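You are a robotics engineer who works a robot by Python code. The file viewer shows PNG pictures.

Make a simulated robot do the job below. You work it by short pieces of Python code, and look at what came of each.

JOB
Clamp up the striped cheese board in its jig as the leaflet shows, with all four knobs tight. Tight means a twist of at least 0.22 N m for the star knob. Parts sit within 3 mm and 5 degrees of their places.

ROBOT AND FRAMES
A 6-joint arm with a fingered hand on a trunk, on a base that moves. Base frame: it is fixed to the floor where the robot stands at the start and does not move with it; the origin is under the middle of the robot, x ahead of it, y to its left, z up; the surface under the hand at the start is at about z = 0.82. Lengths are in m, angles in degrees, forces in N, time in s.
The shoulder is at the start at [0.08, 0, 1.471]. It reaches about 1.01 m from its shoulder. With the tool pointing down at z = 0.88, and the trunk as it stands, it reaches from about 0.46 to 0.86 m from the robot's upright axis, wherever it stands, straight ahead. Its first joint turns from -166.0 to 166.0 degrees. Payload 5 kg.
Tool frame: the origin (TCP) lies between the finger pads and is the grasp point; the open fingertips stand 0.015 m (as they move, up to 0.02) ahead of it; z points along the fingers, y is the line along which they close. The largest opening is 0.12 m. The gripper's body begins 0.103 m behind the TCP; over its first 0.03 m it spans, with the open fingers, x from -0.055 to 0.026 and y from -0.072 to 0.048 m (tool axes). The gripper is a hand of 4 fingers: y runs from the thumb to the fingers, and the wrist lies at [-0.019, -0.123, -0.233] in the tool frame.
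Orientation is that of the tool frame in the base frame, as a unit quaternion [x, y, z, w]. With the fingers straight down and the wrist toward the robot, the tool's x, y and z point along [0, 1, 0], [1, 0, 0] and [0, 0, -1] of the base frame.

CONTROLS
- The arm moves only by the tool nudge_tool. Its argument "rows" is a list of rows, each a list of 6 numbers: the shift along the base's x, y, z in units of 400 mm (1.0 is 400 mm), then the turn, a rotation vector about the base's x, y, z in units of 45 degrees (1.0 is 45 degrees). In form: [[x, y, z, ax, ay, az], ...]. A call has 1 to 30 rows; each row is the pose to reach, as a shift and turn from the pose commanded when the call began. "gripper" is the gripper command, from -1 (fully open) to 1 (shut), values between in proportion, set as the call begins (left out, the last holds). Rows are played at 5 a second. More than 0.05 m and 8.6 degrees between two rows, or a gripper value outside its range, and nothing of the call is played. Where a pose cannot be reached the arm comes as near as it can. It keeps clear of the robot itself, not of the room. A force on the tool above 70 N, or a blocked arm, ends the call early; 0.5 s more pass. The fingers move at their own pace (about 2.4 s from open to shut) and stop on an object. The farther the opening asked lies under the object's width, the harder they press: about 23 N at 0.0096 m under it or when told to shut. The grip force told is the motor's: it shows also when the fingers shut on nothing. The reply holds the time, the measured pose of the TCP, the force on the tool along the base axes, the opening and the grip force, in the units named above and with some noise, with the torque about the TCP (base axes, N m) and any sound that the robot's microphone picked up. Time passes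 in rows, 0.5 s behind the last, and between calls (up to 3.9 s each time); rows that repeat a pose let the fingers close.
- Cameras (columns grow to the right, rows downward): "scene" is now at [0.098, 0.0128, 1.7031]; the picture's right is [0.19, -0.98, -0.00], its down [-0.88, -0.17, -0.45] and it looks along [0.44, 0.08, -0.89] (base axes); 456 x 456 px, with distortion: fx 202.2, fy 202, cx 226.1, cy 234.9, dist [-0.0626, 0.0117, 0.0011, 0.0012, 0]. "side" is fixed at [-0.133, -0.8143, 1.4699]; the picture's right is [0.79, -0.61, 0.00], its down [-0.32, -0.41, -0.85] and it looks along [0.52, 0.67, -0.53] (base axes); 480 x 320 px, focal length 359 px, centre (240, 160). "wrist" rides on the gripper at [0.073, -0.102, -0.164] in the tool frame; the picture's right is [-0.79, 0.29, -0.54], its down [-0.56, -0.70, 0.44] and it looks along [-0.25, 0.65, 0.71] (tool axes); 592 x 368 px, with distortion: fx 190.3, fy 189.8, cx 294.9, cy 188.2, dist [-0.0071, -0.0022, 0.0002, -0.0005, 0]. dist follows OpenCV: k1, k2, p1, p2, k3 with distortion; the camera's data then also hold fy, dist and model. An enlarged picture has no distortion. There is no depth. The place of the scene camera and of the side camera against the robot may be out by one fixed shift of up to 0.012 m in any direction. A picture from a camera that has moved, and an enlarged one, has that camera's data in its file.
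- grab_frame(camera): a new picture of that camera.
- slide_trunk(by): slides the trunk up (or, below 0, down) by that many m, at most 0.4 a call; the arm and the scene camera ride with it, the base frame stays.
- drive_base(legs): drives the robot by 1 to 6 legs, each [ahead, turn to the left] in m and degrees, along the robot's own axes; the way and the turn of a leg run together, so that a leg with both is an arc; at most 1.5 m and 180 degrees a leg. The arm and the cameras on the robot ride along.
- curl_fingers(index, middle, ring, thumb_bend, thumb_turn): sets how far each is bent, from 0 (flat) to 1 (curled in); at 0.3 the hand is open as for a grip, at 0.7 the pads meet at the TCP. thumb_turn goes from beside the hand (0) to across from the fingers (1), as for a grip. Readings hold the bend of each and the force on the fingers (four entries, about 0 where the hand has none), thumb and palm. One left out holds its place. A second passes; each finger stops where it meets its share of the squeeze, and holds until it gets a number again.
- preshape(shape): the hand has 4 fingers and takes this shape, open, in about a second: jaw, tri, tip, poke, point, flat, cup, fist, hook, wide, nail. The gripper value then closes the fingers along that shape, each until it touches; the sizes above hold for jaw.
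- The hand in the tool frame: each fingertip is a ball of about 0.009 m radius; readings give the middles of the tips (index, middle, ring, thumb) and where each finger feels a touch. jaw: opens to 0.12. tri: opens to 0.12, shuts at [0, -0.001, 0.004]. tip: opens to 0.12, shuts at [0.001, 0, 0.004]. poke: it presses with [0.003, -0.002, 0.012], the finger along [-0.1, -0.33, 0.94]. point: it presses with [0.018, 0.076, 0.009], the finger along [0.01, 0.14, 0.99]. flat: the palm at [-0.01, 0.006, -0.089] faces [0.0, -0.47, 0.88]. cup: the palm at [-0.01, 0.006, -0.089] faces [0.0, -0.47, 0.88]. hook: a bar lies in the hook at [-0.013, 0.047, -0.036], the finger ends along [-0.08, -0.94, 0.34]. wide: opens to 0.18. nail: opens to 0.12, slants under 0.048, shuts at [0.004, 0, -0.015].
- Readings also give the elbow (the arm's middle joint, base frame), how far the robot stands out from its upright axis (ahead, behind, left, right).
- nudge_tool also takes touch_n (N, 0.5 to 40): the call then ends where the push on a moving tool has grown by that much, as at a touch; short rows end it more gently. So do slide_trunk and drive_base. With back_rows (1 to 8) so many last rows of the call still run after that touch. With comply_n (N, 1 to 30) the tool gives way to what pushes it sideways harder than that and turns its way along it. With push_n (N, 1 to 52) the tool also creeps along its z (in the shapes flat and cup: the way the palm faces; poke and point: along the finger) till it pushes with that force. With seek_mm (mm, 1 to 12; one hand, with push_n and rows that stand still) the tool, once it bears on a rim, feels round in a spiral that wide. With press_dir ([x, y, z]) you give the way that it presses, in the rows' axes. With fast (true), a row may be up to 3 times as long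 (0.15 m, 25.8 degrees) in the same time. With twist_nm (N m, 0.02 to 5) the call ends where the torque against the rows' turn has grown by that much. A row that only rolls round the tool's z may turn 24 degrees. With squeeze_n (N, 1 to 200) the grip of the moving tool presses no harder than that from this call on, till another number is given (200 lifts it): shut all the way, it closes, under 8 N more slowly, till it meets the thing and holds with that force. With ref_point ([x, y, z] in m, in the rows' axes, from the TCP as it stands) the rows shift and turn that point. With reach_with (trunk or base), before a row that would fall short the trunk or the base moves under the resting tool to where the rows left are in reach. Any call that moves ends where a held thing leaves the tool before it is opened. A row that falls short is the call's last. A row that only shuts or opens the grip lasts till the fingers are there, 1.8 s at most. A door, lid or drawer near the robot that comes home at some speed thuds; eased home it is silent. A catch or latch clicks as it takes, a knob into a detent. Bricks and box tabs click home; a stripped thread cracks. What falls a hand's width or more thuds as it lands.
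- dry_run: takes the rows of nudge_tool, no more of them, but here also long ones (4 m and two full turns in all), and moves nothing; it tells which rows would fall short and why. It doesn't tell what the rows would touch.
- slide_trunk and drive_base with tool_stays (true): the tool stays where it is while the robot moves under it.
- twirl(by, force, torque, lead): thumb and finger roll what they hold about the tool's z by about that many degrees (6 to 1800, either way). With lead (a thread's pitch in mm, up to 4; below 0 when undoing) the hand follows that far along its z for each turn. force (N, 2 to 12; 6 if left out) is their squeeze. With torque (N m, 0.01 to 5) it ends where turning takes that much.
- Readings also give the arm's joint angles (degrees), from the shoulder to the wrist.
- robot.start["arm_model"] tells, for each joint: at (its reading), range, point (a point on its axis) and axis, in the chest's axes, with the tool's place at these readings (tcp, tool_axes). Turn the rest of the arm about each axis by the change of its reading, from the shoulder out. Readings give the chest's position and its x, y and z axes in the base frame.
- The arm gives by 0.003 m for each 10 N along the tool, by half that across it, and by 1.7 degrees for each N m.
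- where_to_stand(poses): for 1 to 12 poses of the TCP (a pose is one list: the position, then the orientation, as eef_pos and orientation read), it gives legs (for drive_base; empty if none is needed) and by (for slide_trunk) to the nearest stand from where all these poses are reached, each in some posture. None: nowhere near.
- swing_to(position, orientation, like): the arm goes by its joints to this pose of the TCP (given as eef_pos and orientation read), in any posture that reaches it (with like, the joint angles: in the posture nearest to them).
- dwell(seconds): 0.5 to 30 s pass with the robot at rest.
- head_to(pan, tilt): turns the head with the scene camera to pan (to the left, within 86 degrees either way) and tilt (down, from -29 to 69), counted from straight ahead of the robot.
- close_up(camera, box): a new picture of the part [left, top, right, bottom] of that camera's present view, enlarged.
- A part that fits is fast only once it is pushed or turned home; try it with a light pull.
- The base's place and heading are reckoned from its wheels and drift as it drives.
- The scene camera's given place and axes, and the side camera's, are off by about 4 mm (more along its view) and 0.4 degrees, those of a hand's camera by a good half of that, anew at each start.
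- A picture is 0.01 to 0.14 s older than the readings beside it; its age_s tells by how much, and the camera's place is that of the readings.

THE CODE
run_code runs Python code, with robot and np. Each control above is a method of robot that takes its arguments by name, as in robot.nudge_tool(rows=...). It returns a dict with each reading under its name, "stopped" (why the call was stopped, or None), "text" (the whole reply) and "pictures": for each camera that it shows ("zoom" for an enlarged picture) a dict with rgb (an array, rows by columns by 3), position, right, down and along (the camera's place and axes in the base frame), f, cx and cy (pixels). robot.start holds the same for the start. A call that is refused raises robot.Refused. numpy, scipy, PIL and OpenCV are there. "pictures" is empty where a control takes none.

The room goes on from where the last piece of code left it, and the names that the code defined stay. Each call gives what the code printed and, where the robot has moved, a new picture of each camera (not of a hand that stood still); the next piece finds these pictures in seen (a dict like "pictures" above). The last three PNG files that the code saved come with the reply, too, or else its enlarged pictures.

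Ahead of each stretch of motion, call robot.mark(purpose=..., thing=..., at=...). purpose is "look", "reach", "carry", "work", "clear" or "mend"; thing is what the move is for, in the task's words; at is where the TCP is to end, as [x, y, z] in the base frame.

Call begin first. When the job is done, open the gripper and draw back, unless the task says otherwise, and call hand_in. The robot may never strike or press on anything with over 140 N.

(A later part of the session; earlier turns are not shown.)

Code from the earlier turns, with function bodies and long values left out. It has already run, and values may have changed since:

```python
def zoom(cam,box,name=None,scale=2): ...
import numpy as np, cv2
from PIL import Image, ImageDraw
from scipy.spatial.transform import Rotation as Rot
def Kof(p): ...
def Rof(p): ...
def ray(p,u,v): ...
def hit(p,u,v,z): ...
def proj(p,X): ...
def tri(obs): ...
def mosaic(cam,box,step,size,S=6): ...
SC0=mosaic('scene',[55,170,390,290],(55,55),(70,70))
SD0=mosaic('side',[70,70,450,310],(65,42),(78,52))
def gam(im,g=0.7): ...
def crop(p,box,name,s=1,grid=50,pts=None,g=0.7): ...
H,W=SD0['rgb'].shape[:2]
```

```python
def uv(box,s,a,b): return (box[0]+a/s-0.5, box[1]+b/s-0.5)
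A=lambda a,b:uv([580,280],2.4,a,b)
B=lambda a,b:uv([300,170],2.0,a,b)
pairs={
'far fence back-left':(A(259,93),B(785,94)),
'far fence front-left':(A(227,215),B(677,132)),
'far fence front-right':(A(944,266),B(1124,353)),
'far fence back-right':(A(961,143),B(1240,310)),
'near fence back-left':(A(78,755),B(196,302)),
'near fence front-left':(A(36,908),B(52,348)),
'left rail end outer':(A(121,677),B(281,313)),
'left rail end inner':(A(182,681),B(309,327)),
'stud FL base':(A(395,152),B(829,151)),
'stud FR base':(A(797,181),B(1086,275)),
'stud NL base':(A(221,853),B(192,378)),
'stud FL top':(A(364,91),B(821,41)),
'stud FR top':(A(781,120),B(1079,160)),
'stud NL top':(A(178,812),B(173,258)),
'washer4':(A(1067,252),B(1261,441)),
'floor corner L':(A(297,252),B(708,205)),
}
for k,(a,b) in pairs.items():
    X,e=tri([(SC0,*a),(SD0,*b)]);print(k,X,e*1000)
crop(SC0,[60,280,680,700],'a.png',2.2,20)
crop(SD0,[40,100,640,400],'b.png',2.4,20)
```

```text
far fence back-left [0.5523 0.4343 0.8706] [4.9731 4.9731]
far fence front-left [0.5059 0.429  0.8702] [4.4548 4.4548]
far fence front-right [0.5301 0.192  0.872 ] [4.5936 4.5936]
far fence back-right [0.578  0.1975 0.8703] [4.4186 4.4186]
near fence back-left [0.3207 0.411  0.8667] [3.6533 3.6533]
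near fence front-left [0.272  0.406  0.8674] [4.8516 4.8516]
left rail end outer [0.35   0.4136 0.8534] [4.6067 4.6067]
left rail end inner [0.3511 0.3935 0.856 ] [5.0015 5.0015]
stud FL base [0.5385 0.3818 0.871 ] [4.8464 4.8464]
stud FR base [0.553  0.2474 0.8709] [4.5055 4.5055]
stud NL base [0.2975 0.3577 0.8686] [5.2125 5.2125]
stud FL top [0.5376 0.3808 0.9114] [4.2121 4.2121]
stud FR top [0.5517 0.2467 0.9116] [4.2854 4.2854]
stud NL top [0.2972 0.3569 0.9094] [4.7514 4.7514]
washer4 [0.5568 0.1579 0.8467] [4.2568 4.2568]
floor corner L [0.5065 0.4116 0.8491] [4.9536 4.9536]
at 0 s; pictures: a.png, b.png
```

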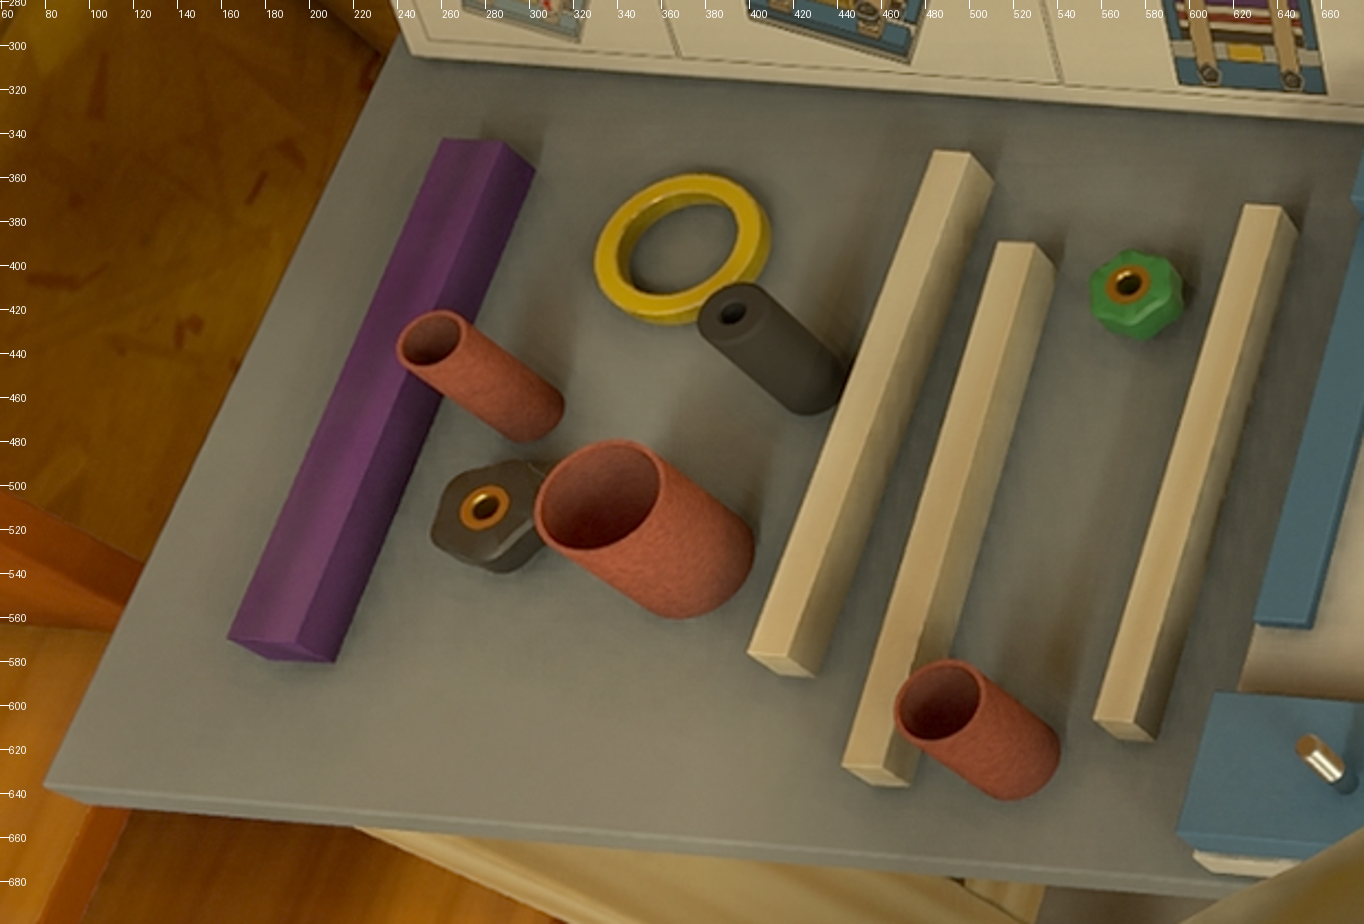

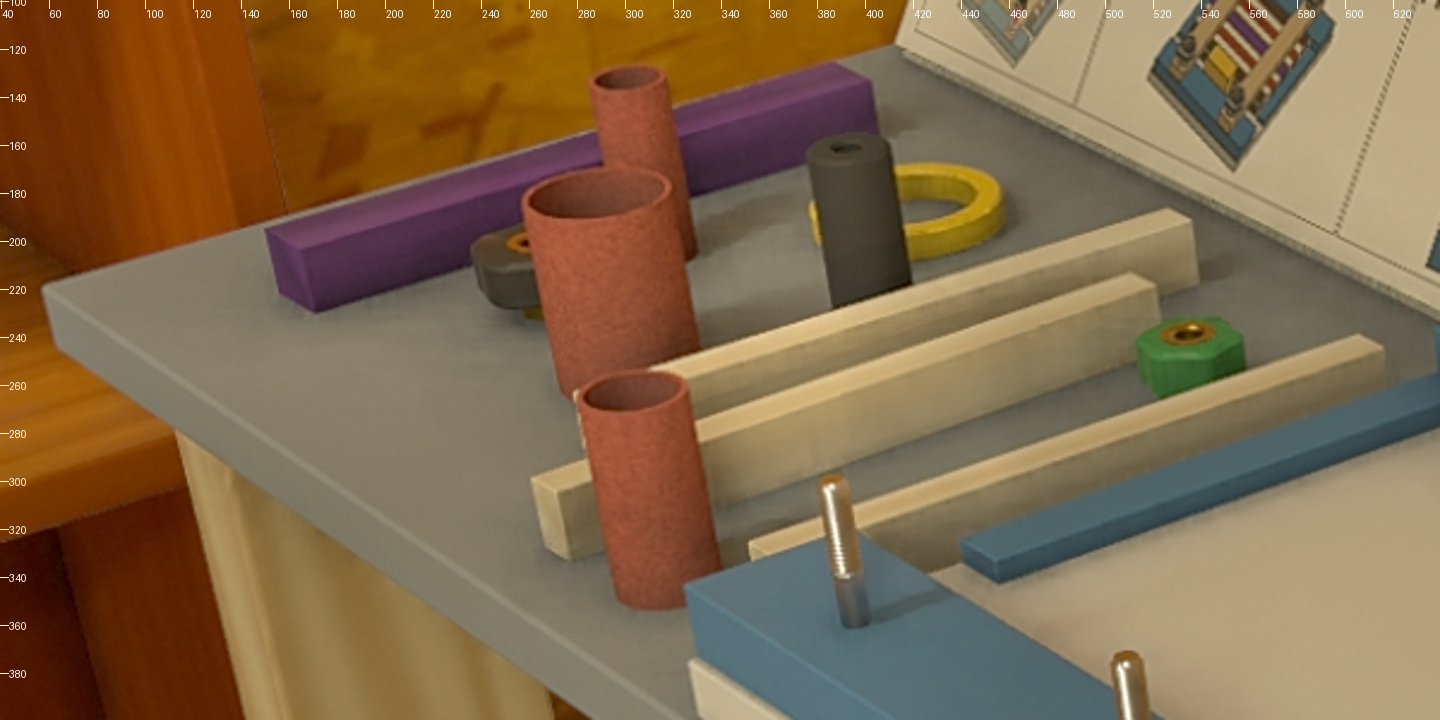

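```python
crop(SC0,[1460,330,2100,820],'a.png',2.0,20)
crop(SD0,[1300,620,2260,1340],'b.png',1.4,50)
```

```text
at 0 s; pictures: a.png, b.png
```

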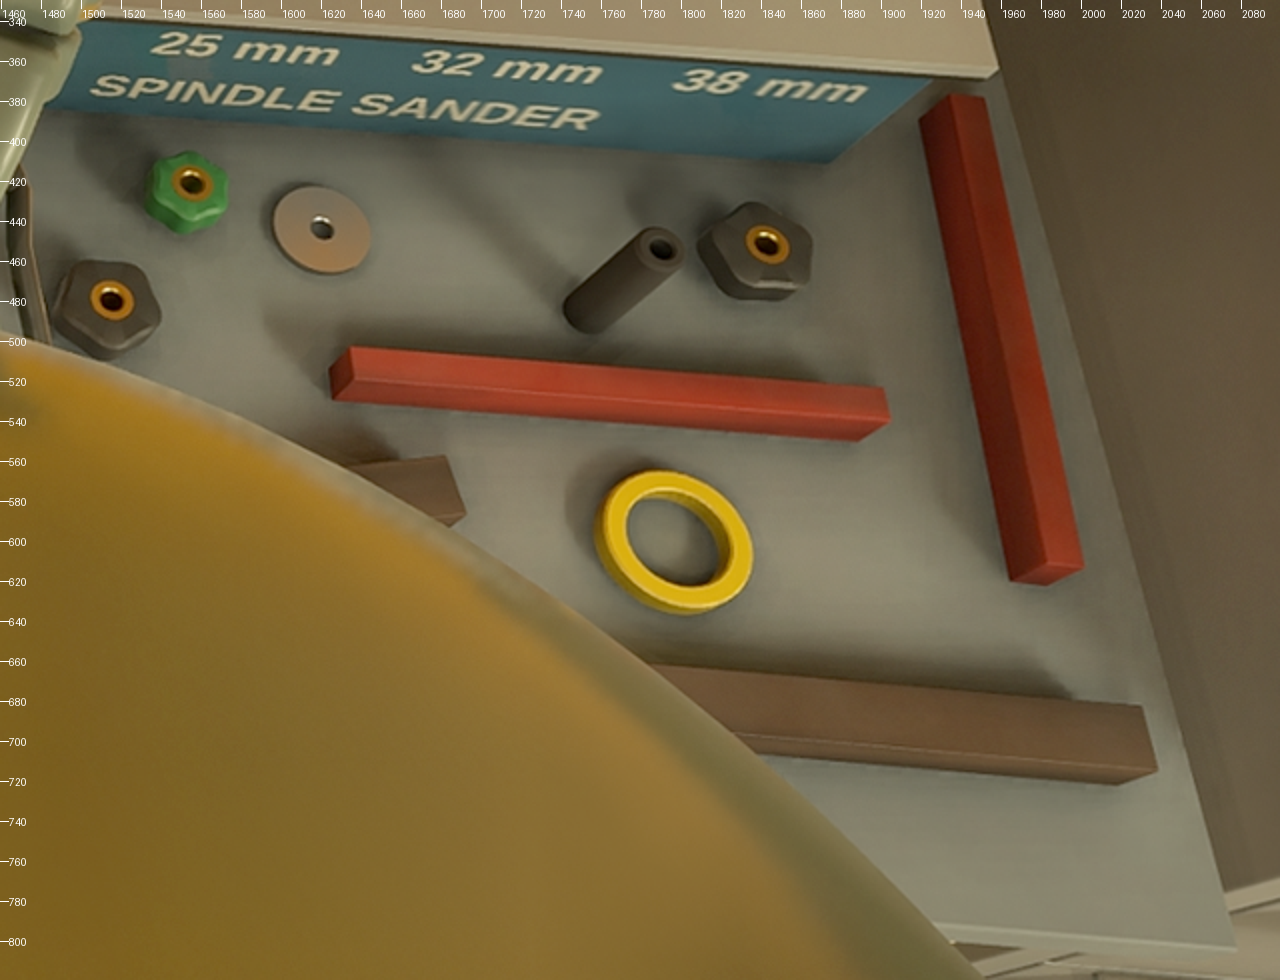

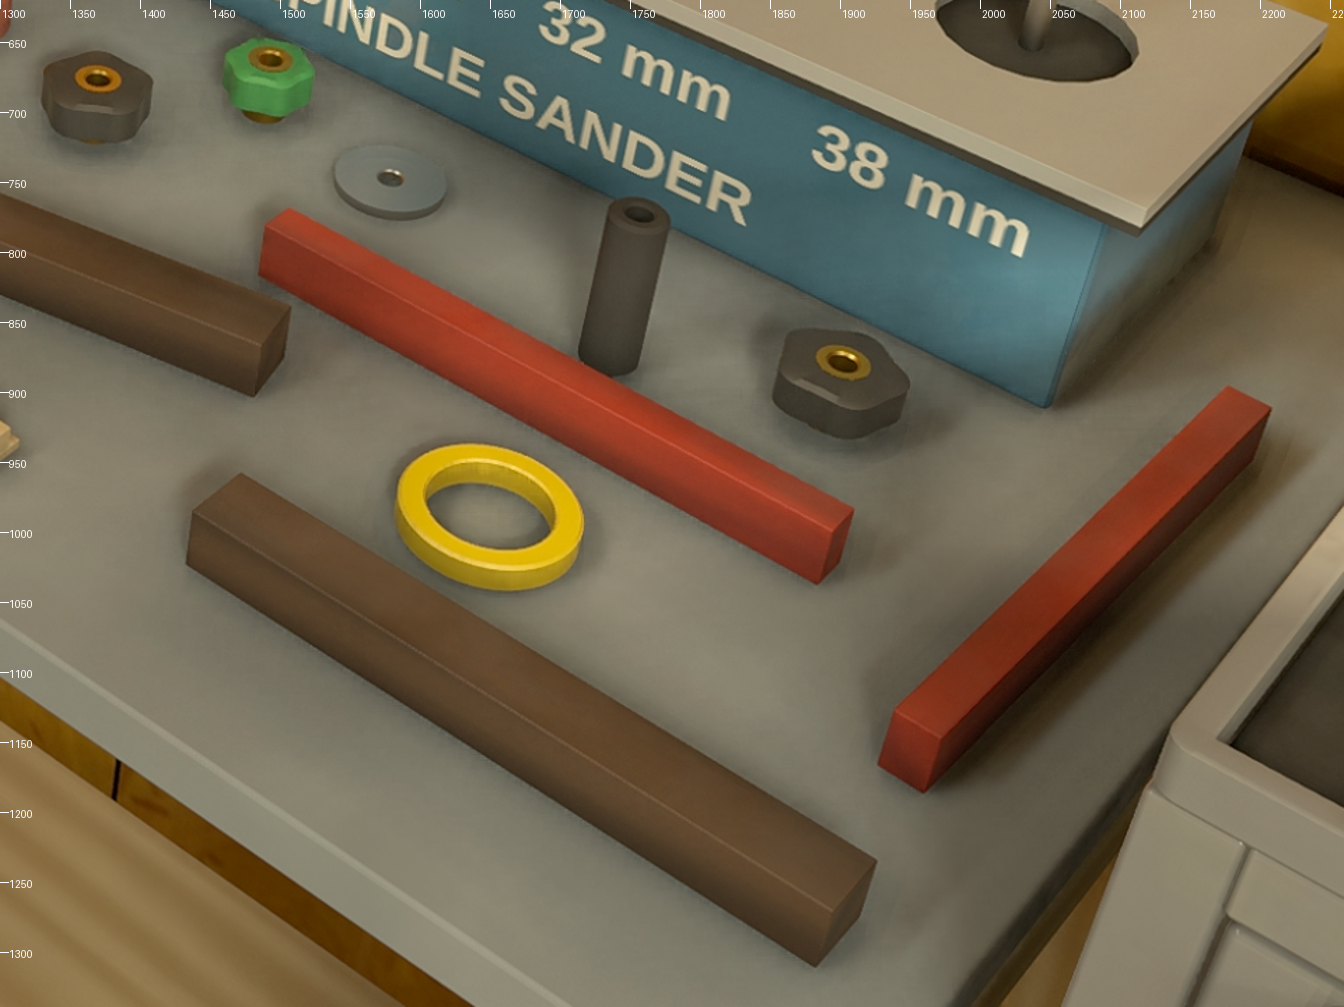

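```python
crop(SC0,[740,150,1380,480],'a.png',2.2,20)
crop(SD0,[680,180,1400,760],'b.png',1.9,20)
crop(SD0,[860,640,1560,1000],'c.png',2.0,20)
```

```text
at 0 s; pictures: a.png, b.png, c.png
```

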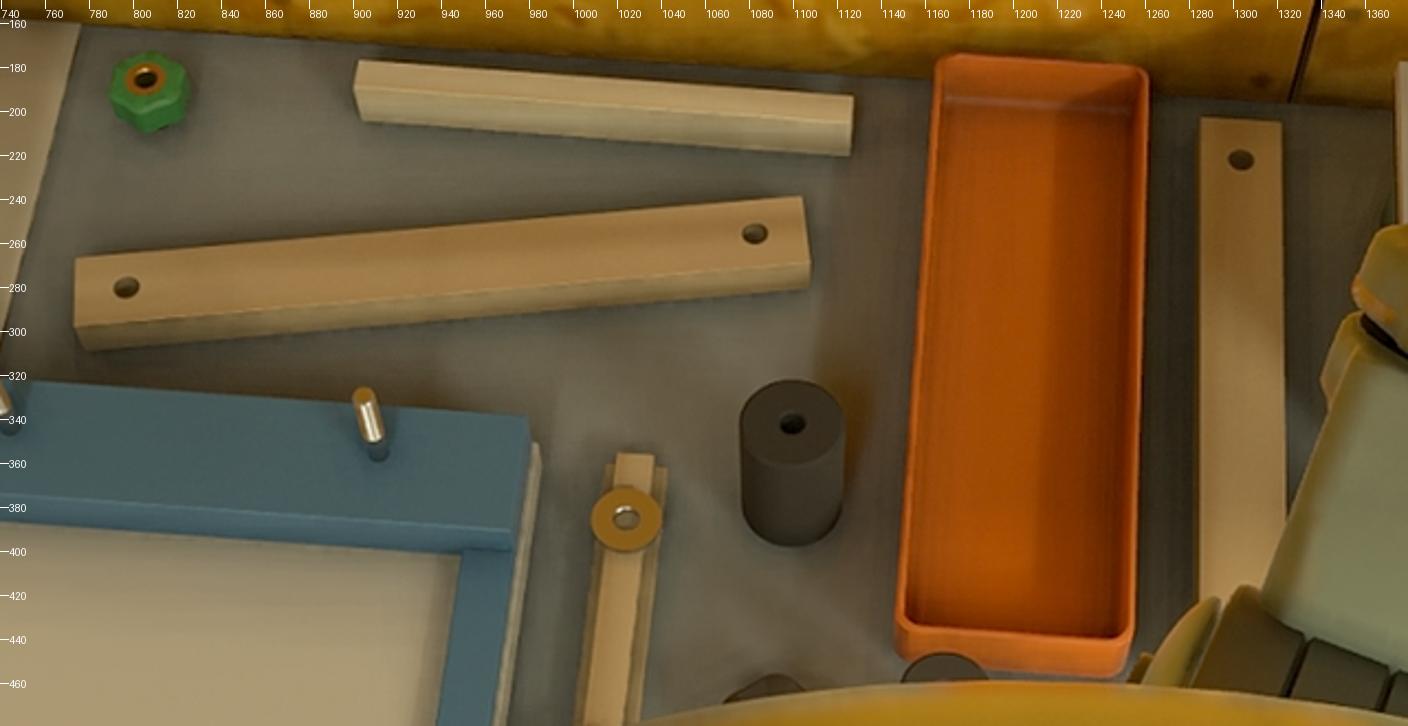

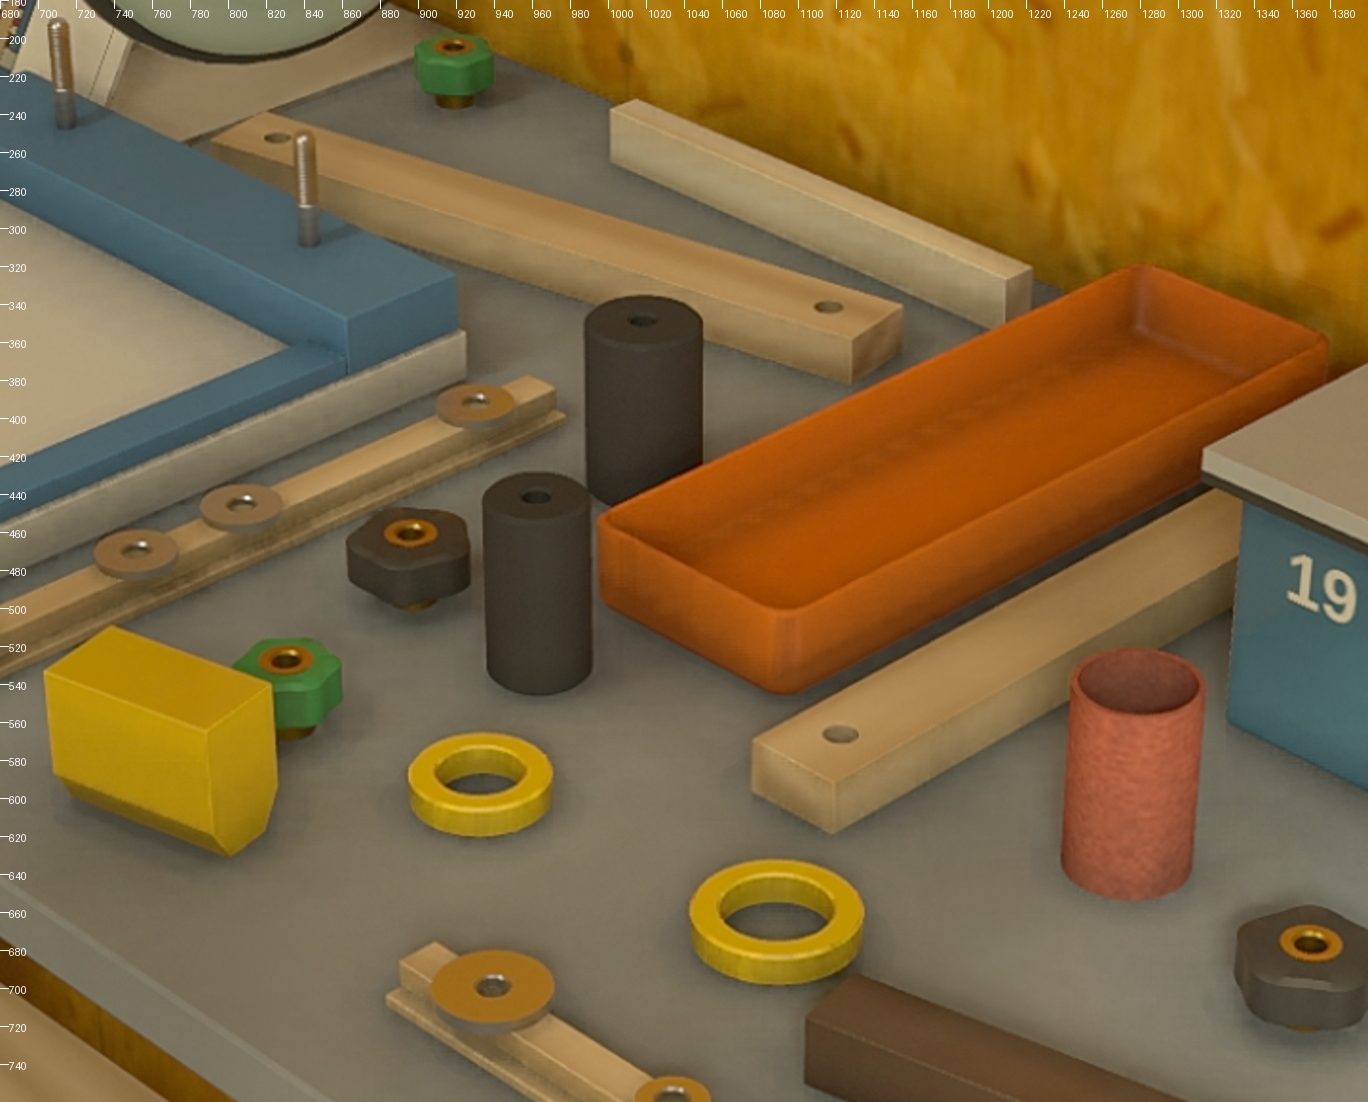

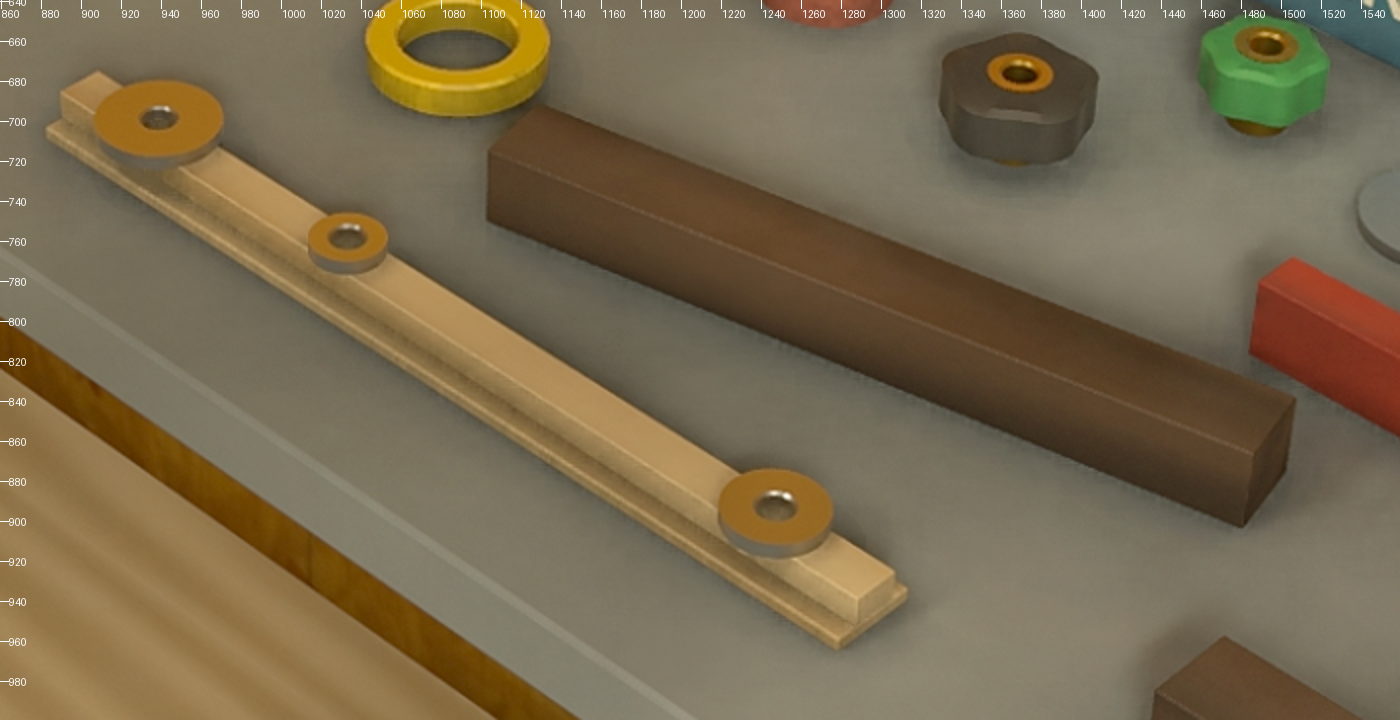

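```python
WR0=mosaic('wrist',[0,120,400,368],(100,62),(148,92),S=4)
print(WR0['rgb'].shape)
H,W=WR0['rgb'].shape[:2];crop(WR0,[0,0,W,H],'a.png',0.95,50,g=0.6)
```

```text
(1055, 1870, 3)
at 0 s; pictures: a.png
```

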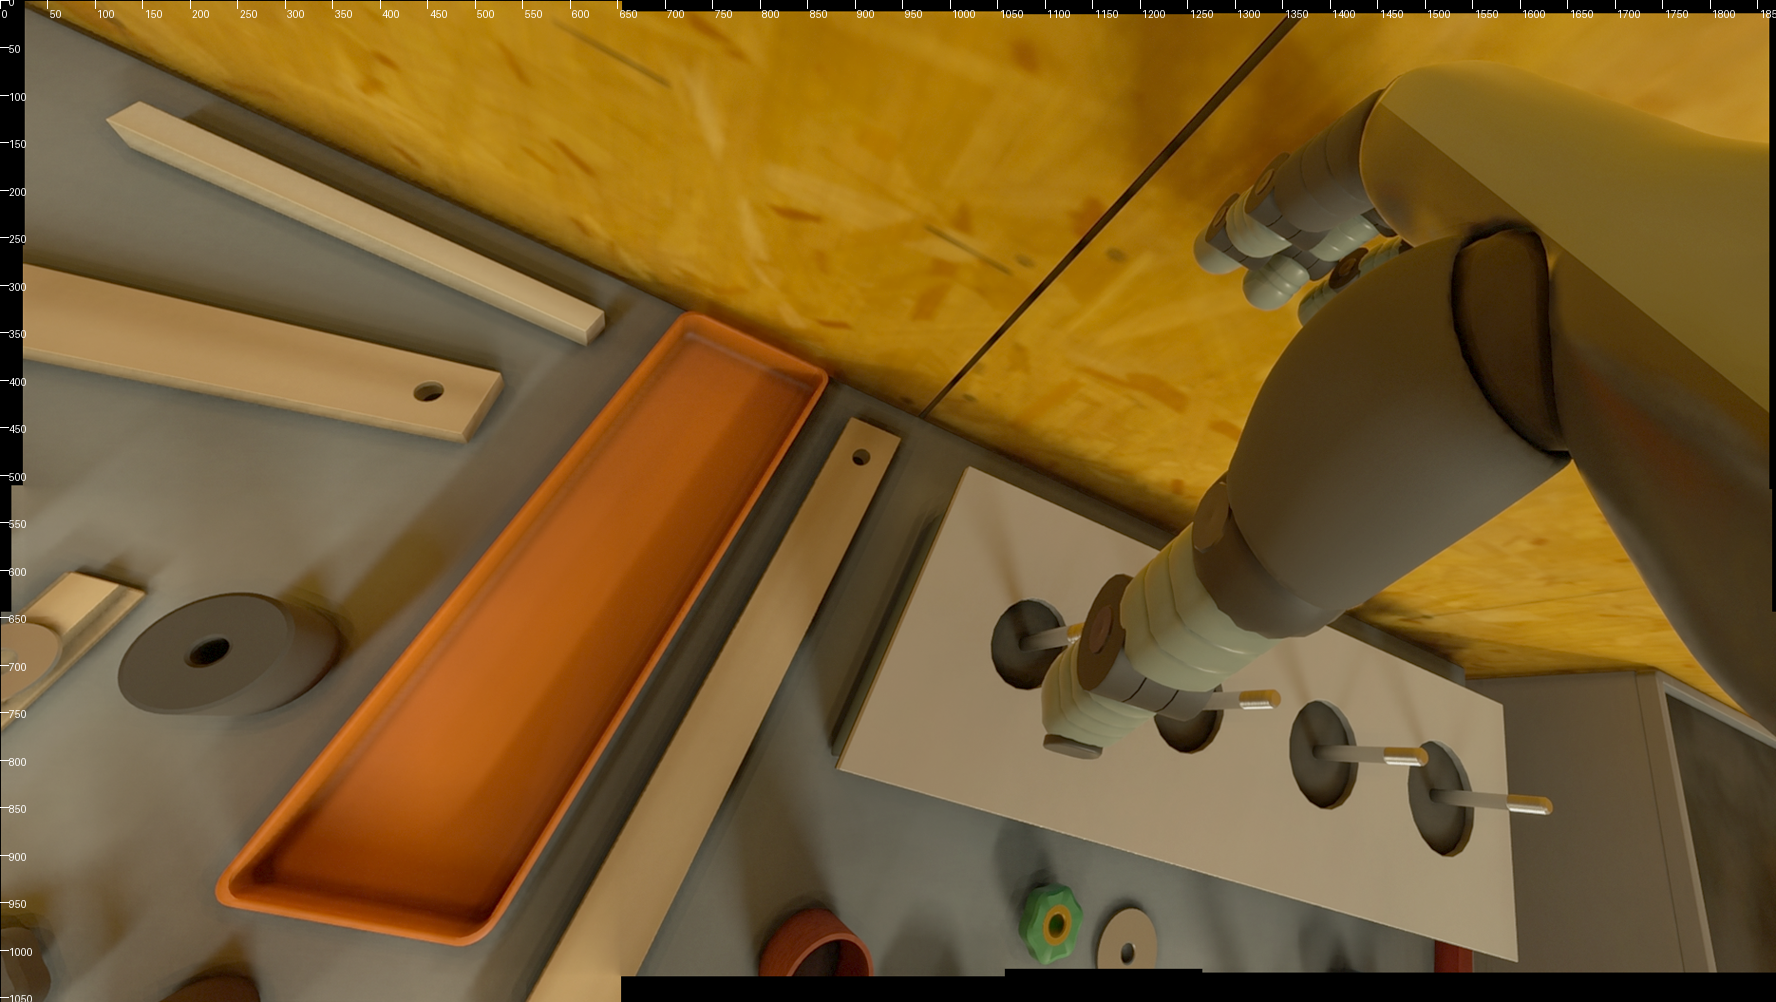

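```python
from scipy.optimize import least_squares
def mk(box,s): return lambda a,b: uv(box,s,a,b)
A1=mk([580,280],2.4);B1=mk([300,170],2.0)
A2=mk([60,280],2.2);B2=mk([40,100],2.4)
A3=mk([1460,330],2.0);B3=mk([1300,620],1.4)
A4=mk([740,150],2.2);B4=mk([680,180],1.9);B5=mk([860,640],2.0)
A0=mk([0,0],0.7);B0=mk([0,0],0.65);W0=mk([0,0],0.95)
OBS={}
def ob(name,grp=None,**k): OBS[name]=(grp,k)
ob('ffBL','fence',sc=A1(259,93),sd=B1(785,94))
ob('ffFL','fence',sc=A1(227,215),sd=B1(677,132))
ob('ffFR','fence',sc=A1(944,266),sd=B1(1124,353))
ob('ffBR','fence',sc=A1(961,143),sd=B1(1240,310))
ob('nfFL','fence',sc=A1(36,908),sd=B1(52,348))
ob('nfBL','fence',sc=A1(78,755))
ob('nfFR','fence',sd=B1(478,623)); ob('nfBR','fence',sd=B1(619,563))
ob('railLo','rail',sc=A1(121,677),sd=B1(281,313))
ob('railLi','rail',sc=A1(182,681),sd=B1(309,327))
ob('railLfi','rail',sc=A1(293,243),sd=B1(708,187))
ob('railRfi','rail',sc=A1(889,288))
ob('railRi','rail',sd=B1(677,548));ob('railRo','rail',sd=B1(714,567))
ob('floorL','floor',sc=A1(297,252),sd=B1(708,205))
ob('floorFR','floor',sd=B1(487,696));ob('floorBR','floor',sd=B1(1251,371))
ob('baseFR','table',sd=B1(490,744));ob('baseBR','table',sd=B1(1251,417))
ob('sFLb','fence',sc=A1(395,152),sd=B1(829,151))
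ob('sFRb','fence',sc=A1(797,181),sd=B1(1086,275))
ob('sNLb','fence',sc=A1(221,853),sd=B1(192,378))
ob('sNRb','fence',sd=B1(435,531))
ob('sFL','stud',sc=A1(364,91),sd=B1(821,41))
ob('sFR','stud',sc=A1(781,120),sd=B1(1079,160))
ob('sNL','stud',sc=A1(178,812),sd=B1(173,258))
ob('sNR','stud',sd=B1(419,405))
ob('w4','wash',sc=A1(1067,252),sd=B1(1261,441))
ob('w3','wash',sd=B1(1015,550));ob('w2','wash',sd=B1(904,598));ob('w1','wash',sd=B1(708,684))
ob('tabFL','table',sc=A2(44,785),sd=B2(42,287))
ob('tabFR','table',sc=A3(1237,948),sd=B0(1222,949))
ob('P_fl','strip',sc=A2(442,139),sd=B2(833,62));ob('P_fr','strip',sc=A2(503,141),sd=B2(869,80))
ob('P_nl','strip',sc=A2(228,637),sd=B2(265,230));ob('P_nr','strip',sc=A2(296,641),sd=B2(303,251))
ob('P_nrb','table',sc=A2(335,662),sd=B2(316,313))
ob('M1_fl','strip',sc=A2(934,150),sd=B2(1168,208));ob('M1_fr','strip',sc=A2(968,152),sd=B2(1192,220))
ob('M1_frb','table',sc=A2(994,181),sd=B2(1200,282))
ob('M1_nl','strip',sc=A2(748,652));ob('M1_nr','strip',sc=A2(786,655))
ob('M2_fl','strip',sc=A2(998,241),sd=B2(1131,272));ob('M2_fr','strip',sc=A2(1033,243),sd=B2(1156,285))
ob('M2_nl','strip',sc=A2(842,766),sd=B2(530,478));ob('M2_nr','strip',sc=A2(881,768),sd=B2(553,491))
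ob('M2_nrb','table',sc=A2(909,786),sd=B2(568,560))
ob('M3_fl','strip',sc=A2(1245,204),sd=B2(1360,334));ob('M3_fr','strip',sc=A2(1280,206),sd=B2(1385,348))
ob('M3_nl','strip',sc=A2(1094,718),sd=B2(749,542));ob('M3_nr','strip',sc=A2(1132,721))
ob('g1','gk',sc=A2(1128,284),sd=B2(1188,333))
ob('K1','knob',sc=A2(485,507))
ob('drum1',None,sc=A2(732,313),sd=B2(846,148))
ob('slv1','slv',sc=A2(431,338),sd=B2(629,78));ob('slv2','slv',sc=A2(598,495),sd=B2(597,193));ob('slv3','slv',sc=A2(938,701),sd=B2(633,391))
ob('slv4','slv',sd=B4(1138,681))
ob('ring1','ring',sc=A2(678,242));ob('ring2','ring',sc=A3(678,539),sd=B3(490,507));ob('ring3','ring',sd=B4(480,769));ob('ring4','ring',sd=B4(777,906))
ob('K3','knob',sc=A3(112,300),sd=B3(98,78));ob('K4','knob',sc=A3(767,245),sd=B3(843,362));ob('K2','knob',sd=B4(410,533))
ob('g3','gk',sc=A3(192,183),sd=B3(270,59),wr=W0(1057,924))
ob('g2','gk',sc=A4(146,79),sd=B4(454,46));ob('g4','gk',sd=B4(286,660))
ob('bigw',None,sc=A3(322,227),sd=B3(390,177),wr=W0(1128,953))
ob('drum4',None,sc=A3(661,249),sd=B3(639,214))
ob('drum2',None,sc=A4(792,423),sd=B4(643,321),wr=W0(207,652));ob('drum3','slv',sd=B4(536,497))
ob('R1_bl','strip',sc=A3(351,346),sd=B3(289,207));ob('R1_fl','strip',sc=A3(352,375),sd=B3(266,226))
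ob('R1_br','strip',sc=A3(883,387),sd=B3(854,508));ob('R1_fr','strip',sc=A3(890,419),sd=B3(833,533))
ob('R1_frb','table',sc=A3(858,441),sd=B3(819,584));ob('R1_flb','table',sc=A3(333,400),sd=B3(258,274))
ob('R2_fl','strip',sc=A3(950,95),sd=B3(1228,386));ob('R2_fr','strip',sc=A3(984,98),sd=B3(1272,408))
ob('R2_nl','strip',sc=A3(1044,566),sd=B3(895,711));ob('R2_nr','strip',sc=A3(1084,568),sd=B3(941,739))
ob('R2_nlb','table',sc=A3(1009,581),sd=B3(877,764));ob('R2_nrb','table',sc=A3(1047,586),sd=B3(923,793))
ob('D2_br','strip',sc=A3(1142,706),sd=B3(877,860));ob('D2_fr','strip',sc=A3(1158,770),sd=B3(833,912))
ob('D2_frb','table',sc=A3(1118,785),sd=B3(816,967))
ob('D2_bl','strip',sd=B3(241,473));ob('D2_fl','strip',sd=B3(193,513))
ob('D1_br','strip',sc=A3(445,455),sd=B5(1296,398));ob('D1_fr','strip',sc=A3(466,514),sd=B5(1253,453))
ob('D1_bl','strip',sd=B5(540,103));ob('D1_fl','strip',sd=B5(488,151))
ob('M4_bl','strip',sc=A4(359,59),sd=B4(636,99),wr=W0(140,101));ob('M4_fl','strip',sc=A4(354,86),sd=B4(610,109),wr=W0(106,120))
ob('M4_br','strip',sc=A4(854,96),sd=B4(1032,268),wr=W0(604,311));ob('M4_fr','strip',sc=A4(853,123),sd=B4(1006,280),wr=W0(587,328))
ob('C1_hl','caul',sc=A4(126,287),sd=B4(277,137));ob('C1_hr','caul',sc=A4(755,233),sd=B4(828,306),wr=W0(429,391))
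ob('C1_br','caul',sc=A4(802,196),sd=B4(902,305),wr=W0(501,373));ob('C1_fr','caul',sc=A4(810,261),sd=B4(852,339))
ob('C1_frb','table',sc=A4(808,287),sd=B4(851,385))
ob('C1_bl','caul',sc=A4(76,258),sd=B4(266,111));ob('C1_fl','caul',sc=A4(74,327))
ob('C2_hf','caul',sc=A4(1241,159),wr=W0(861,457));ob('C2_hn','caul',sd=B4(840,734))
ob('C2_fl','caul',sc=A4(1201,117),wr=W0(853,417));ob('C2_fr','caul',sc=A4(1281,122),wr=W0(901,438))
ob('C2_nl','caul',sd=B4(752,743));ob('C2_nr','caul',sd=B4(834,781));ob('C2_nrb','table',sd=B4(833,834))
ob('SS_fr','ss',sc=A0(1369,255),sd=B0(1377,501),wr=W0(1518,960));ob('SS_br','ss',sc=A0(1342,149),sd=B0(1461,413),wr=W0(1503,705))
ob('SS_bl','ss',sc=A0(962,124),sd=B0(955,218),wr=W0(968,466));ob('SS_fl','ss',sd=B4(1202,448),wr=W0(839,768))
CAM={'sc':SC0,'sd':SD0,'wr':WR0}
def corr(p,d):
    q=dict(p);R=Rot.from_rotvec(d[3:]).as_matrix()
    q['position']=np.array(p['position'])+d[:3]
    for k in('right','down','along'):q[k]=R@np.array(p[k])
    return q
G0=dict(fence=.87,rail=.855,floor=.85,table=.83,stud=.91,wash=.847,strip=.853,gk=.85,knob=.85,slv=.88,ring=.84,caul=.85,ss=.9)
names=list(OBS);gn=list(G0)
X0=[]
for n in names:
    g,o=OBS[n]
    if len(o)>1: X0.append(tri([(CAM[c],*o[c]) for c in o])[0])
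    else:
        c=list(o)[0];X0.append(hit(CAM[c],*o[c],G0[g]))
def unpack(x):
    return {c:corr(CAM[c],x[6*i:6*i+6]) for i,c in enumerate(CAM)},dict(zip(gn,x[18:18+len(gn)])),x[18+len(gn):].reshape(-1,3)
def res(x,verbose=False):
    C,G,X=unpack(x);r=[]
    for n,P in zip(names,X):
        g,o=OBS[n]
        for c in o:
            e=proj(C[c],P)[0]-o[c];r+=list(e/0.8)
            if verbose and np.abs(e).max()>1.5:print(n,c,e)
        if g:r.append((P[2]-G[g])/0.0002)
    r+=list(x[0:3]/.007)+list(x[3:6]/.005)+list(x[6:9]/.007)+list(x[9:12]/.005)+list(x[12:15]/.002)+list(x[15:18]/.003)
    return np.array(r)
sol=least_squares(res,np.r_[np.zeros(18),list(G0.values()),np.ravel(X0)],loss='soft_l1',x_scale=0.001)
res(sol.x,True)
C,G,X=unpack(sol.x);PT=dict(zip(names,X))
print(sol.x[:18].reshape(3,6));print({k:round(v,4) for k,v in G.items()})
for n in names:print(n,PT[n])
```

```text
tabFR sc [1.8889 1.8535]
R1_fl sd [ 0.0541 -1.7323]
M4_fr wr [-0.1512  1.6592]
SS_fr sc [ 2.1536 -0.4203]
[[-0.0035  0.0002 -0.0015  0.0033  0.0051 -0.002 ]
 [-0.0004  0.0011 -0.0043  0.0025  0.0029 -0.0042]
 [ 0.0003 -0.0001  0.0004  0.0022  0.0012  0.0027]]
{'fence': np.float64(0.8653), 'rail': np.float64(0.8511), 'floor': np.float64(0.8441), 'table': np.float64(0.8263), 'stud': np.float64(0.9061), 'wash': np.float64(0.841), 'strip': np.float64(0.8473), 'gk': np.float64(0.8481), 'knob': np.float64(0.8487), 'slv': np.float64(0.8843), 'ring': np.float64(0.8347), 'caul': np.float64(0.8435), 'ss': np.float64(0.9149)}
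ffBL [0.552  0.437  0.8653]
ffFL [0.5053 0.4316 0.8653]
ffFR [0.5293 0.1943 0.8654]
ffBR [0.5763 0.1985 0.8653]
nfFL [0.2701 0.4077 0.8653]
nfBL [0.3174 0.4127 0.8653]
nfFR [0.2941 0.1693 0.8653]
nfBR [0.3415 0.175  0.8653]
railLo [0.3481 0.4151 0.851 ]
railLi [0.35   0.3968 0.8511]
railLfi [0.5057 0.4133 0.8511]
railRfi [0.5255 0.2128 0.8511]
railRi [0.3705 0.1958 0.8511]
railRo [0.3732 0.1791 0.8511]
floorL [0.5057 0.4142 0.8441]
floorFR [0.2922 0.1656 0.8441]
floorBR [0.5775 0.1953 0.8441]
baseFR [0.2926 0.1692 0.8263]
baseBR [0.5786 0.1975 0.8263]
sFLb [0.5382 0.3846 0.8653]
sFRb [0.5519 0.2492 0.8653]
sNLb [0.2957 0.3599 0.8653]
sNRb [0.3092 0.2248 0.8653]
sFL [0.5373 0.3832 0.9061]
sFR [0.5508 0.2483 0.9061]
sNL [0.2956 0.3591 0.9061]
sNR [0.3096 0.2243 0.9061]
w4 [0.5551 0.1592 0.841 ]
w3 [0.4569 0.1486 0.841 ]
w2 [0.4157 0.1446 0.841 ]
w1 [0.3462 0.1374 0.841 ]
tabFL [0.2228 0.8117 0.8263]
tabFR [ 0.3687 -0.6336  0.8262]
P_fl [0.4758 0.7844 0.8473]
P_fr [0.4786 0.7614 0.8473]
P_nl [0.2789 0.7598 0.8473]
P_nr [0.2821 0.7361 0.8473]
P_nrb [0.282  0.7367 0.8264]
M1_fl [0.5047 0.601  0.8473]
M1_fr [0.5062 0.5881 0.8473]
M1_frb [0.5061 0.5876 0.8264]
M1_nl [0.3066 0.5828 0.8473]
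M1_nr [0.308  0.5696 0.8473]
M2_fl [0.4726 0.5622 0.8473]
M2_fr [0.4741 0.5491 0.8473]
M2_nl [0.2748 0.5345 0.8473]
M2_nr [0.2764 0.5216 0.8473]
M2_nrb [0.2767 0.5219 0.8264]
M3_fl [0.5042 0.4784 0.8473]
M3_fr [0.5054 0.4654 0.8473]
M3_nl [0.306  0.4582 0.8473]
M3_nr [0.3074 0.4453 0.8473]
g1 [0.464  0.5082 0.8482]
K1 [0.3394 0.6954 0.8487]
drum1 [0.412  0.6171 0.8852]
slv1 [0.3844 0.7157 0.8843]
slv2 [0.3402 0.6318 0.8843]
slv3 [0.2932 0.4905 0.8843]
slv4 [ 0.5514 -0.1516  0.8843]
ring1 [0.4558 0.6873 0.8347]
ring2 [ 0.4847 -0.4472  0.8347]
ring3 [ 0.4304 -0.0136  0.8347]
ring4 [ 0.453  -0.1184  0.8347]
K3 [ 0.5383 -0.2327  0.8487]
K4 [ 0.6086 -0.4824  0.8487]
K2 [0.4795 0.0893 0.8487]
g3 [ 0.5956 -0.2619  0.8481]
g2 [0.7122 0.3889 0.8482]
g4 [0.4088 0.0515 0.8481]
bigw [ 0.5953 -0.3192  0.8297]
drum4 [ 0.5778 -0.4225  0.8848]
drum2 [0.5792 0.1015 0.8852]
drum3 [0.4853 0.0317 0.8843]
R1_bl [ 0.5358 -0.323   0.8473]
R1_fl [ 0.5232 -0.324   0.8472]
R1_br [ 0.5553 -0.5207  0.8473]
R1_fr [ 0.5418 -0.5225  0.8472]
R1_frb [ 0.5421 -0.5225  0.8263]
R1_flb [ 0.5223 -0.3243  0.8264]
R2_fl [ 0.6926 -0.5613  0.8473]
R2_fr [ 0.6934 -0.5746  0.8473]
R2_nl [ 0.4939 -0.572   0.8473]
R2_nr [ 0.4947 -0.5853  0.8473]
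R2_nlb [ 0.4941 -0.5717  0.8264]
R2_nrb [ 0.4947 -0.5852  0.8264]
D2_br [ 0.4449 -0.5977  0.8474]
D2_fr [ 0.4218 -0.6     0.8473]
D2_frb [ 0.4218 -0.6001  0.8264]
D2_bl [ 0.4263 -0.3997  0.8473]
D2_fl [ 0.4025 -0.4024  0.8473]
D1_br [ 0.497  -0.3575  0.8473]
D1_fr [ 0.4749 -0.3644  0.8473]
D1_bl [ 0.4381 -0.1677  0.8473]
D1_fl [ 0.4154 -0.1749  0.8473]
M4_bl [0.7376 0.3076 0.8473]
M4_fl [0.7239 0.3061 0.8473]
M4_br [0.7557 0.1094 0.8473]
M4_fr [0.7433 0.1083 0.8472]
C1_hl [0.6176 0.3696 0.8435]
C1_hr [0.6864 0.1359 0.8435]
C1_br [0.7071 0.1211 0.8435]
C1_fr [0.6771 0.1126 0.8435]
C1_frb [0.677  0.1127 0.8263]
C1_bl [0.6275 0.3924 0.8435]
C1_fl [0.5964 0.3837 0.8435]
C2_hf [ 0.7555 -0.0458  0.8435]
C2_hn [ 0.5134 -0.0734  0.8435]
C2_fl [ 0.7737 -0.0285  0.8435]
C2_fr [ 0.777  -0.0595  0.8435]
C2_nl [ 0.4908 -0.0615  0.8435]
C2_nr [ 0.4962 -0.091   0.8435]
C2_nrb [ 0.4957 -0.0917  0.8263]
SS_fr [ 0.6602 -0.5341  0.9148]
SS_br [ 0.7985 -0.5199  0.915 ]
SS_bl [ 0.7555 -0.0929  0.9149]
SS_fl [ 0.6167 -0.1074  0.9149]
at 0 s; pictures: none, as the robot has not moved
```

```python
SD=C['sd'];SC=C['sc'];ZT=G['table']
b=hit(SD,*B4(229,856),ZT);print('wedge bottom corner',b)
for h in (0.04,0.045,0.05):
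    q=[hit(SD,*B4(*a),ZT+h) for a in[(44,671),(113,625),(273,683),(205,730)]]
    print(h,np.round(q,4)[:,:2].tolist(),[round(np.linalg.norm(q[i]-q[(i+1)%4]),4) for i in range(4)])
print('wall',hit(SC,*A4(80,27),ZT),hit(SC,*A4(900,76),ZT),hit(SC,*A4(1380,108),ZT))
print('leaflet foot',hit(SC,*A2(412,58),ZT),hit(SC,*A1(245,133),ZT))
crop(SD0,[690,490,860,640],'a.png',6,20)
a=zoom('side',[270,0,360,80],'b.png')
c=zoom('side',[118,108,170,150],'c.png')
```

```text
wedge bottom corner [0.3568 0.0045 0.8263]
0.04 [[0.3362, 0.0634], [0.3648, 0.0729], [0.383, 0.0181], [0.3548, 0.0092]] [np.float64(0.03), np.float64(0.0578), np.float64(0.0296), np.float64(0.0573)]
0.045 [[0.3323, 0.0561], [0.3606, 0.0655], [0.3787, 0.0112], [0.3507, 0.0023]] [np.float64(0.0298), np.float64(0.0573), np.float64(0.0294), np.float64(0.0568)]
0.05 [[0.3284, 0.0488], [0.3564, 0.0581], [0.3744, 0.0042], [0.3466, -0.0045]] [np.float64(0.0295), np.float64(0.0568), np.float64(0.0291), np.float64(0.0564)]
wall [0.7488 0.433  0.8263] [0.7854 0.0946 0.8263] [ 0.8047 -0.0999  0.8263]
leaflet foot [0.5167 0.8325 0.8263] [0.5569 0.456  0.8263]
at 0 s; pictures: a.png, b.png, c.png
```

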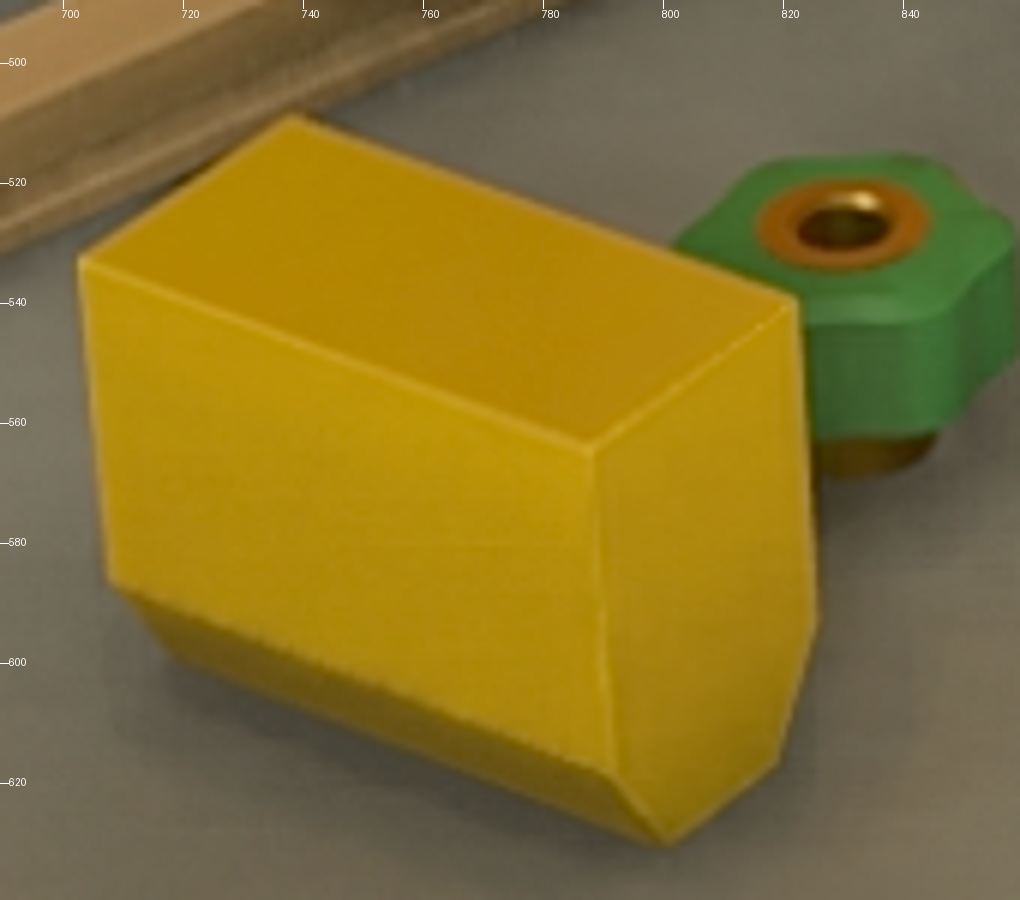

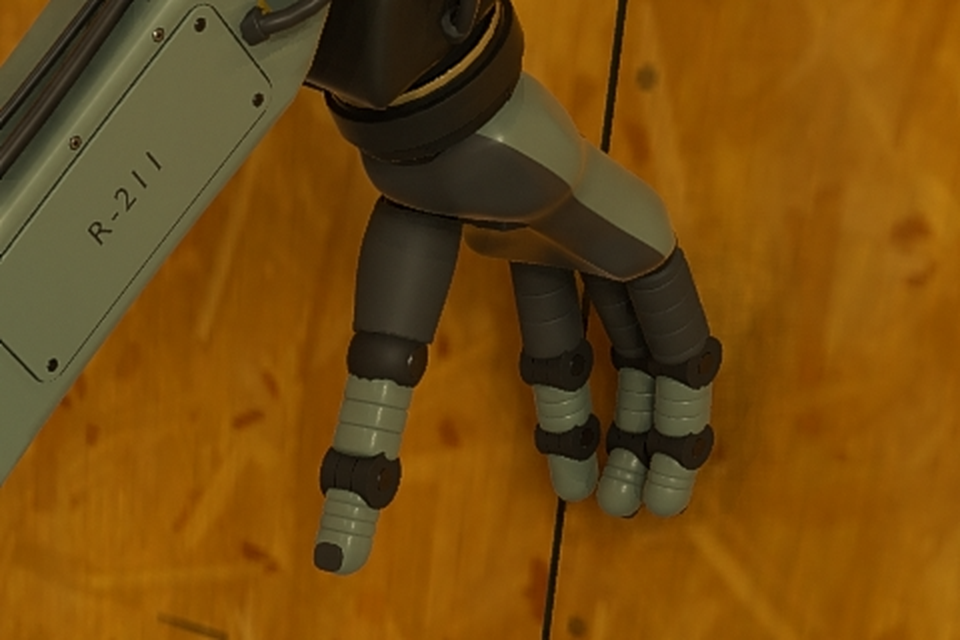

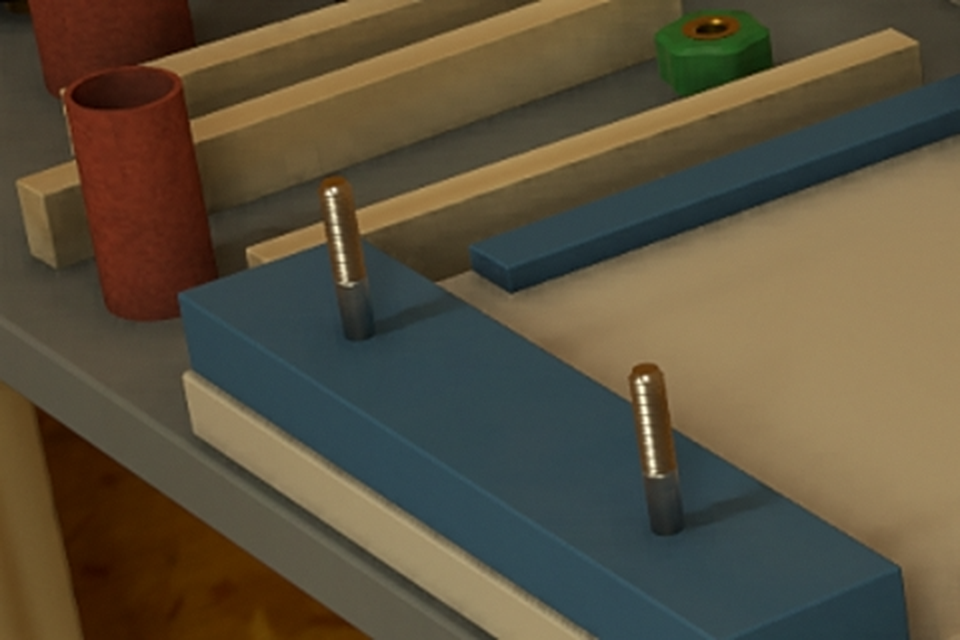

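```python
dSC,dSD,dWR=sol.x[:18].reshape(3,6)
st=robot.start
def T_of(r): return np.array(r['eef_pos'],float),Rot.from_quat(r['orientation']).as_matrix()
p0,R0=T_of(st)
ac=corr(a,dSD)
tips=np.array(st['fingertips'])
print('tips projected',proj(ac,p0+tips@R0.T)*2)
def onx(cam,u,v,x):
    r=R0.T@ray(cam,u/2,v/2);o=R0.T@(cam['position']-p0);return o+r*(x-o[0])/r[0]
for n,(u,v),x in[('ring tip',(667,494),-.0363),('ring dip',(680,447),-.0363),('ring pip',(686,362),-.0363),('ring mcp',(648,255),-.0363),
 ('mid tip',(620,494),-.014),('mid dip',(638,443),-.014),('idx tip',(574,478),.008),('idx dip',(567,438),.008),('idx pip',(556,365),.008),('idx mcp',(540,250),.008),
 ('th tip',(342,548),0),('th ip',(360,477),0),('th mcp',(387,358),0),('th cmc',(415,215),0)]:
    print(n,onx(ac,u,v,x))
crop(SD0,[1150,0,1750,420],'a.png',1.8,20)
crop(SC0,[1000,20,1600,260],'b.png',1.8,20)
d=zoom('scene',[255,105,345,215],'c.png')
```

```text
tips projected [[575.1393 489.2989]
 [618.6859 505.8252]
 [667.7184 505.3691]
 [345.2806 558.4072]]
ring tip [-0.0363  0.0676 -0.0048]
ring dip [-0.0363  0.0715 -0.022 ]
ring pip [-0.0363  0.0678 -0.0543]
ring mcp [-0.0363  0.037  -0.0969]
mid tip [-0.014   0.0682  0.0004]
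mid dip [-0.014   0.0751 -0.0181]
idx tip [ 0.008   0.0668 -0.0011]
idx dip [ 0.008   0.0595 -0.018 ]
idx pip [ 0.008   0.0478 -0.0477]
idx mcp [ 0.008   0.0308 -0.0921]
th tip [ 0.     -0.0712 -0.0024]
th ip [ 0.     -0.0648 -0.0273]
th mcp [ 0.     -0.0559 -0.0681]
th cmc [ 0.     -0.048  -0.1158]
at 0 s; pictures: a.png, b.png, c.png
```

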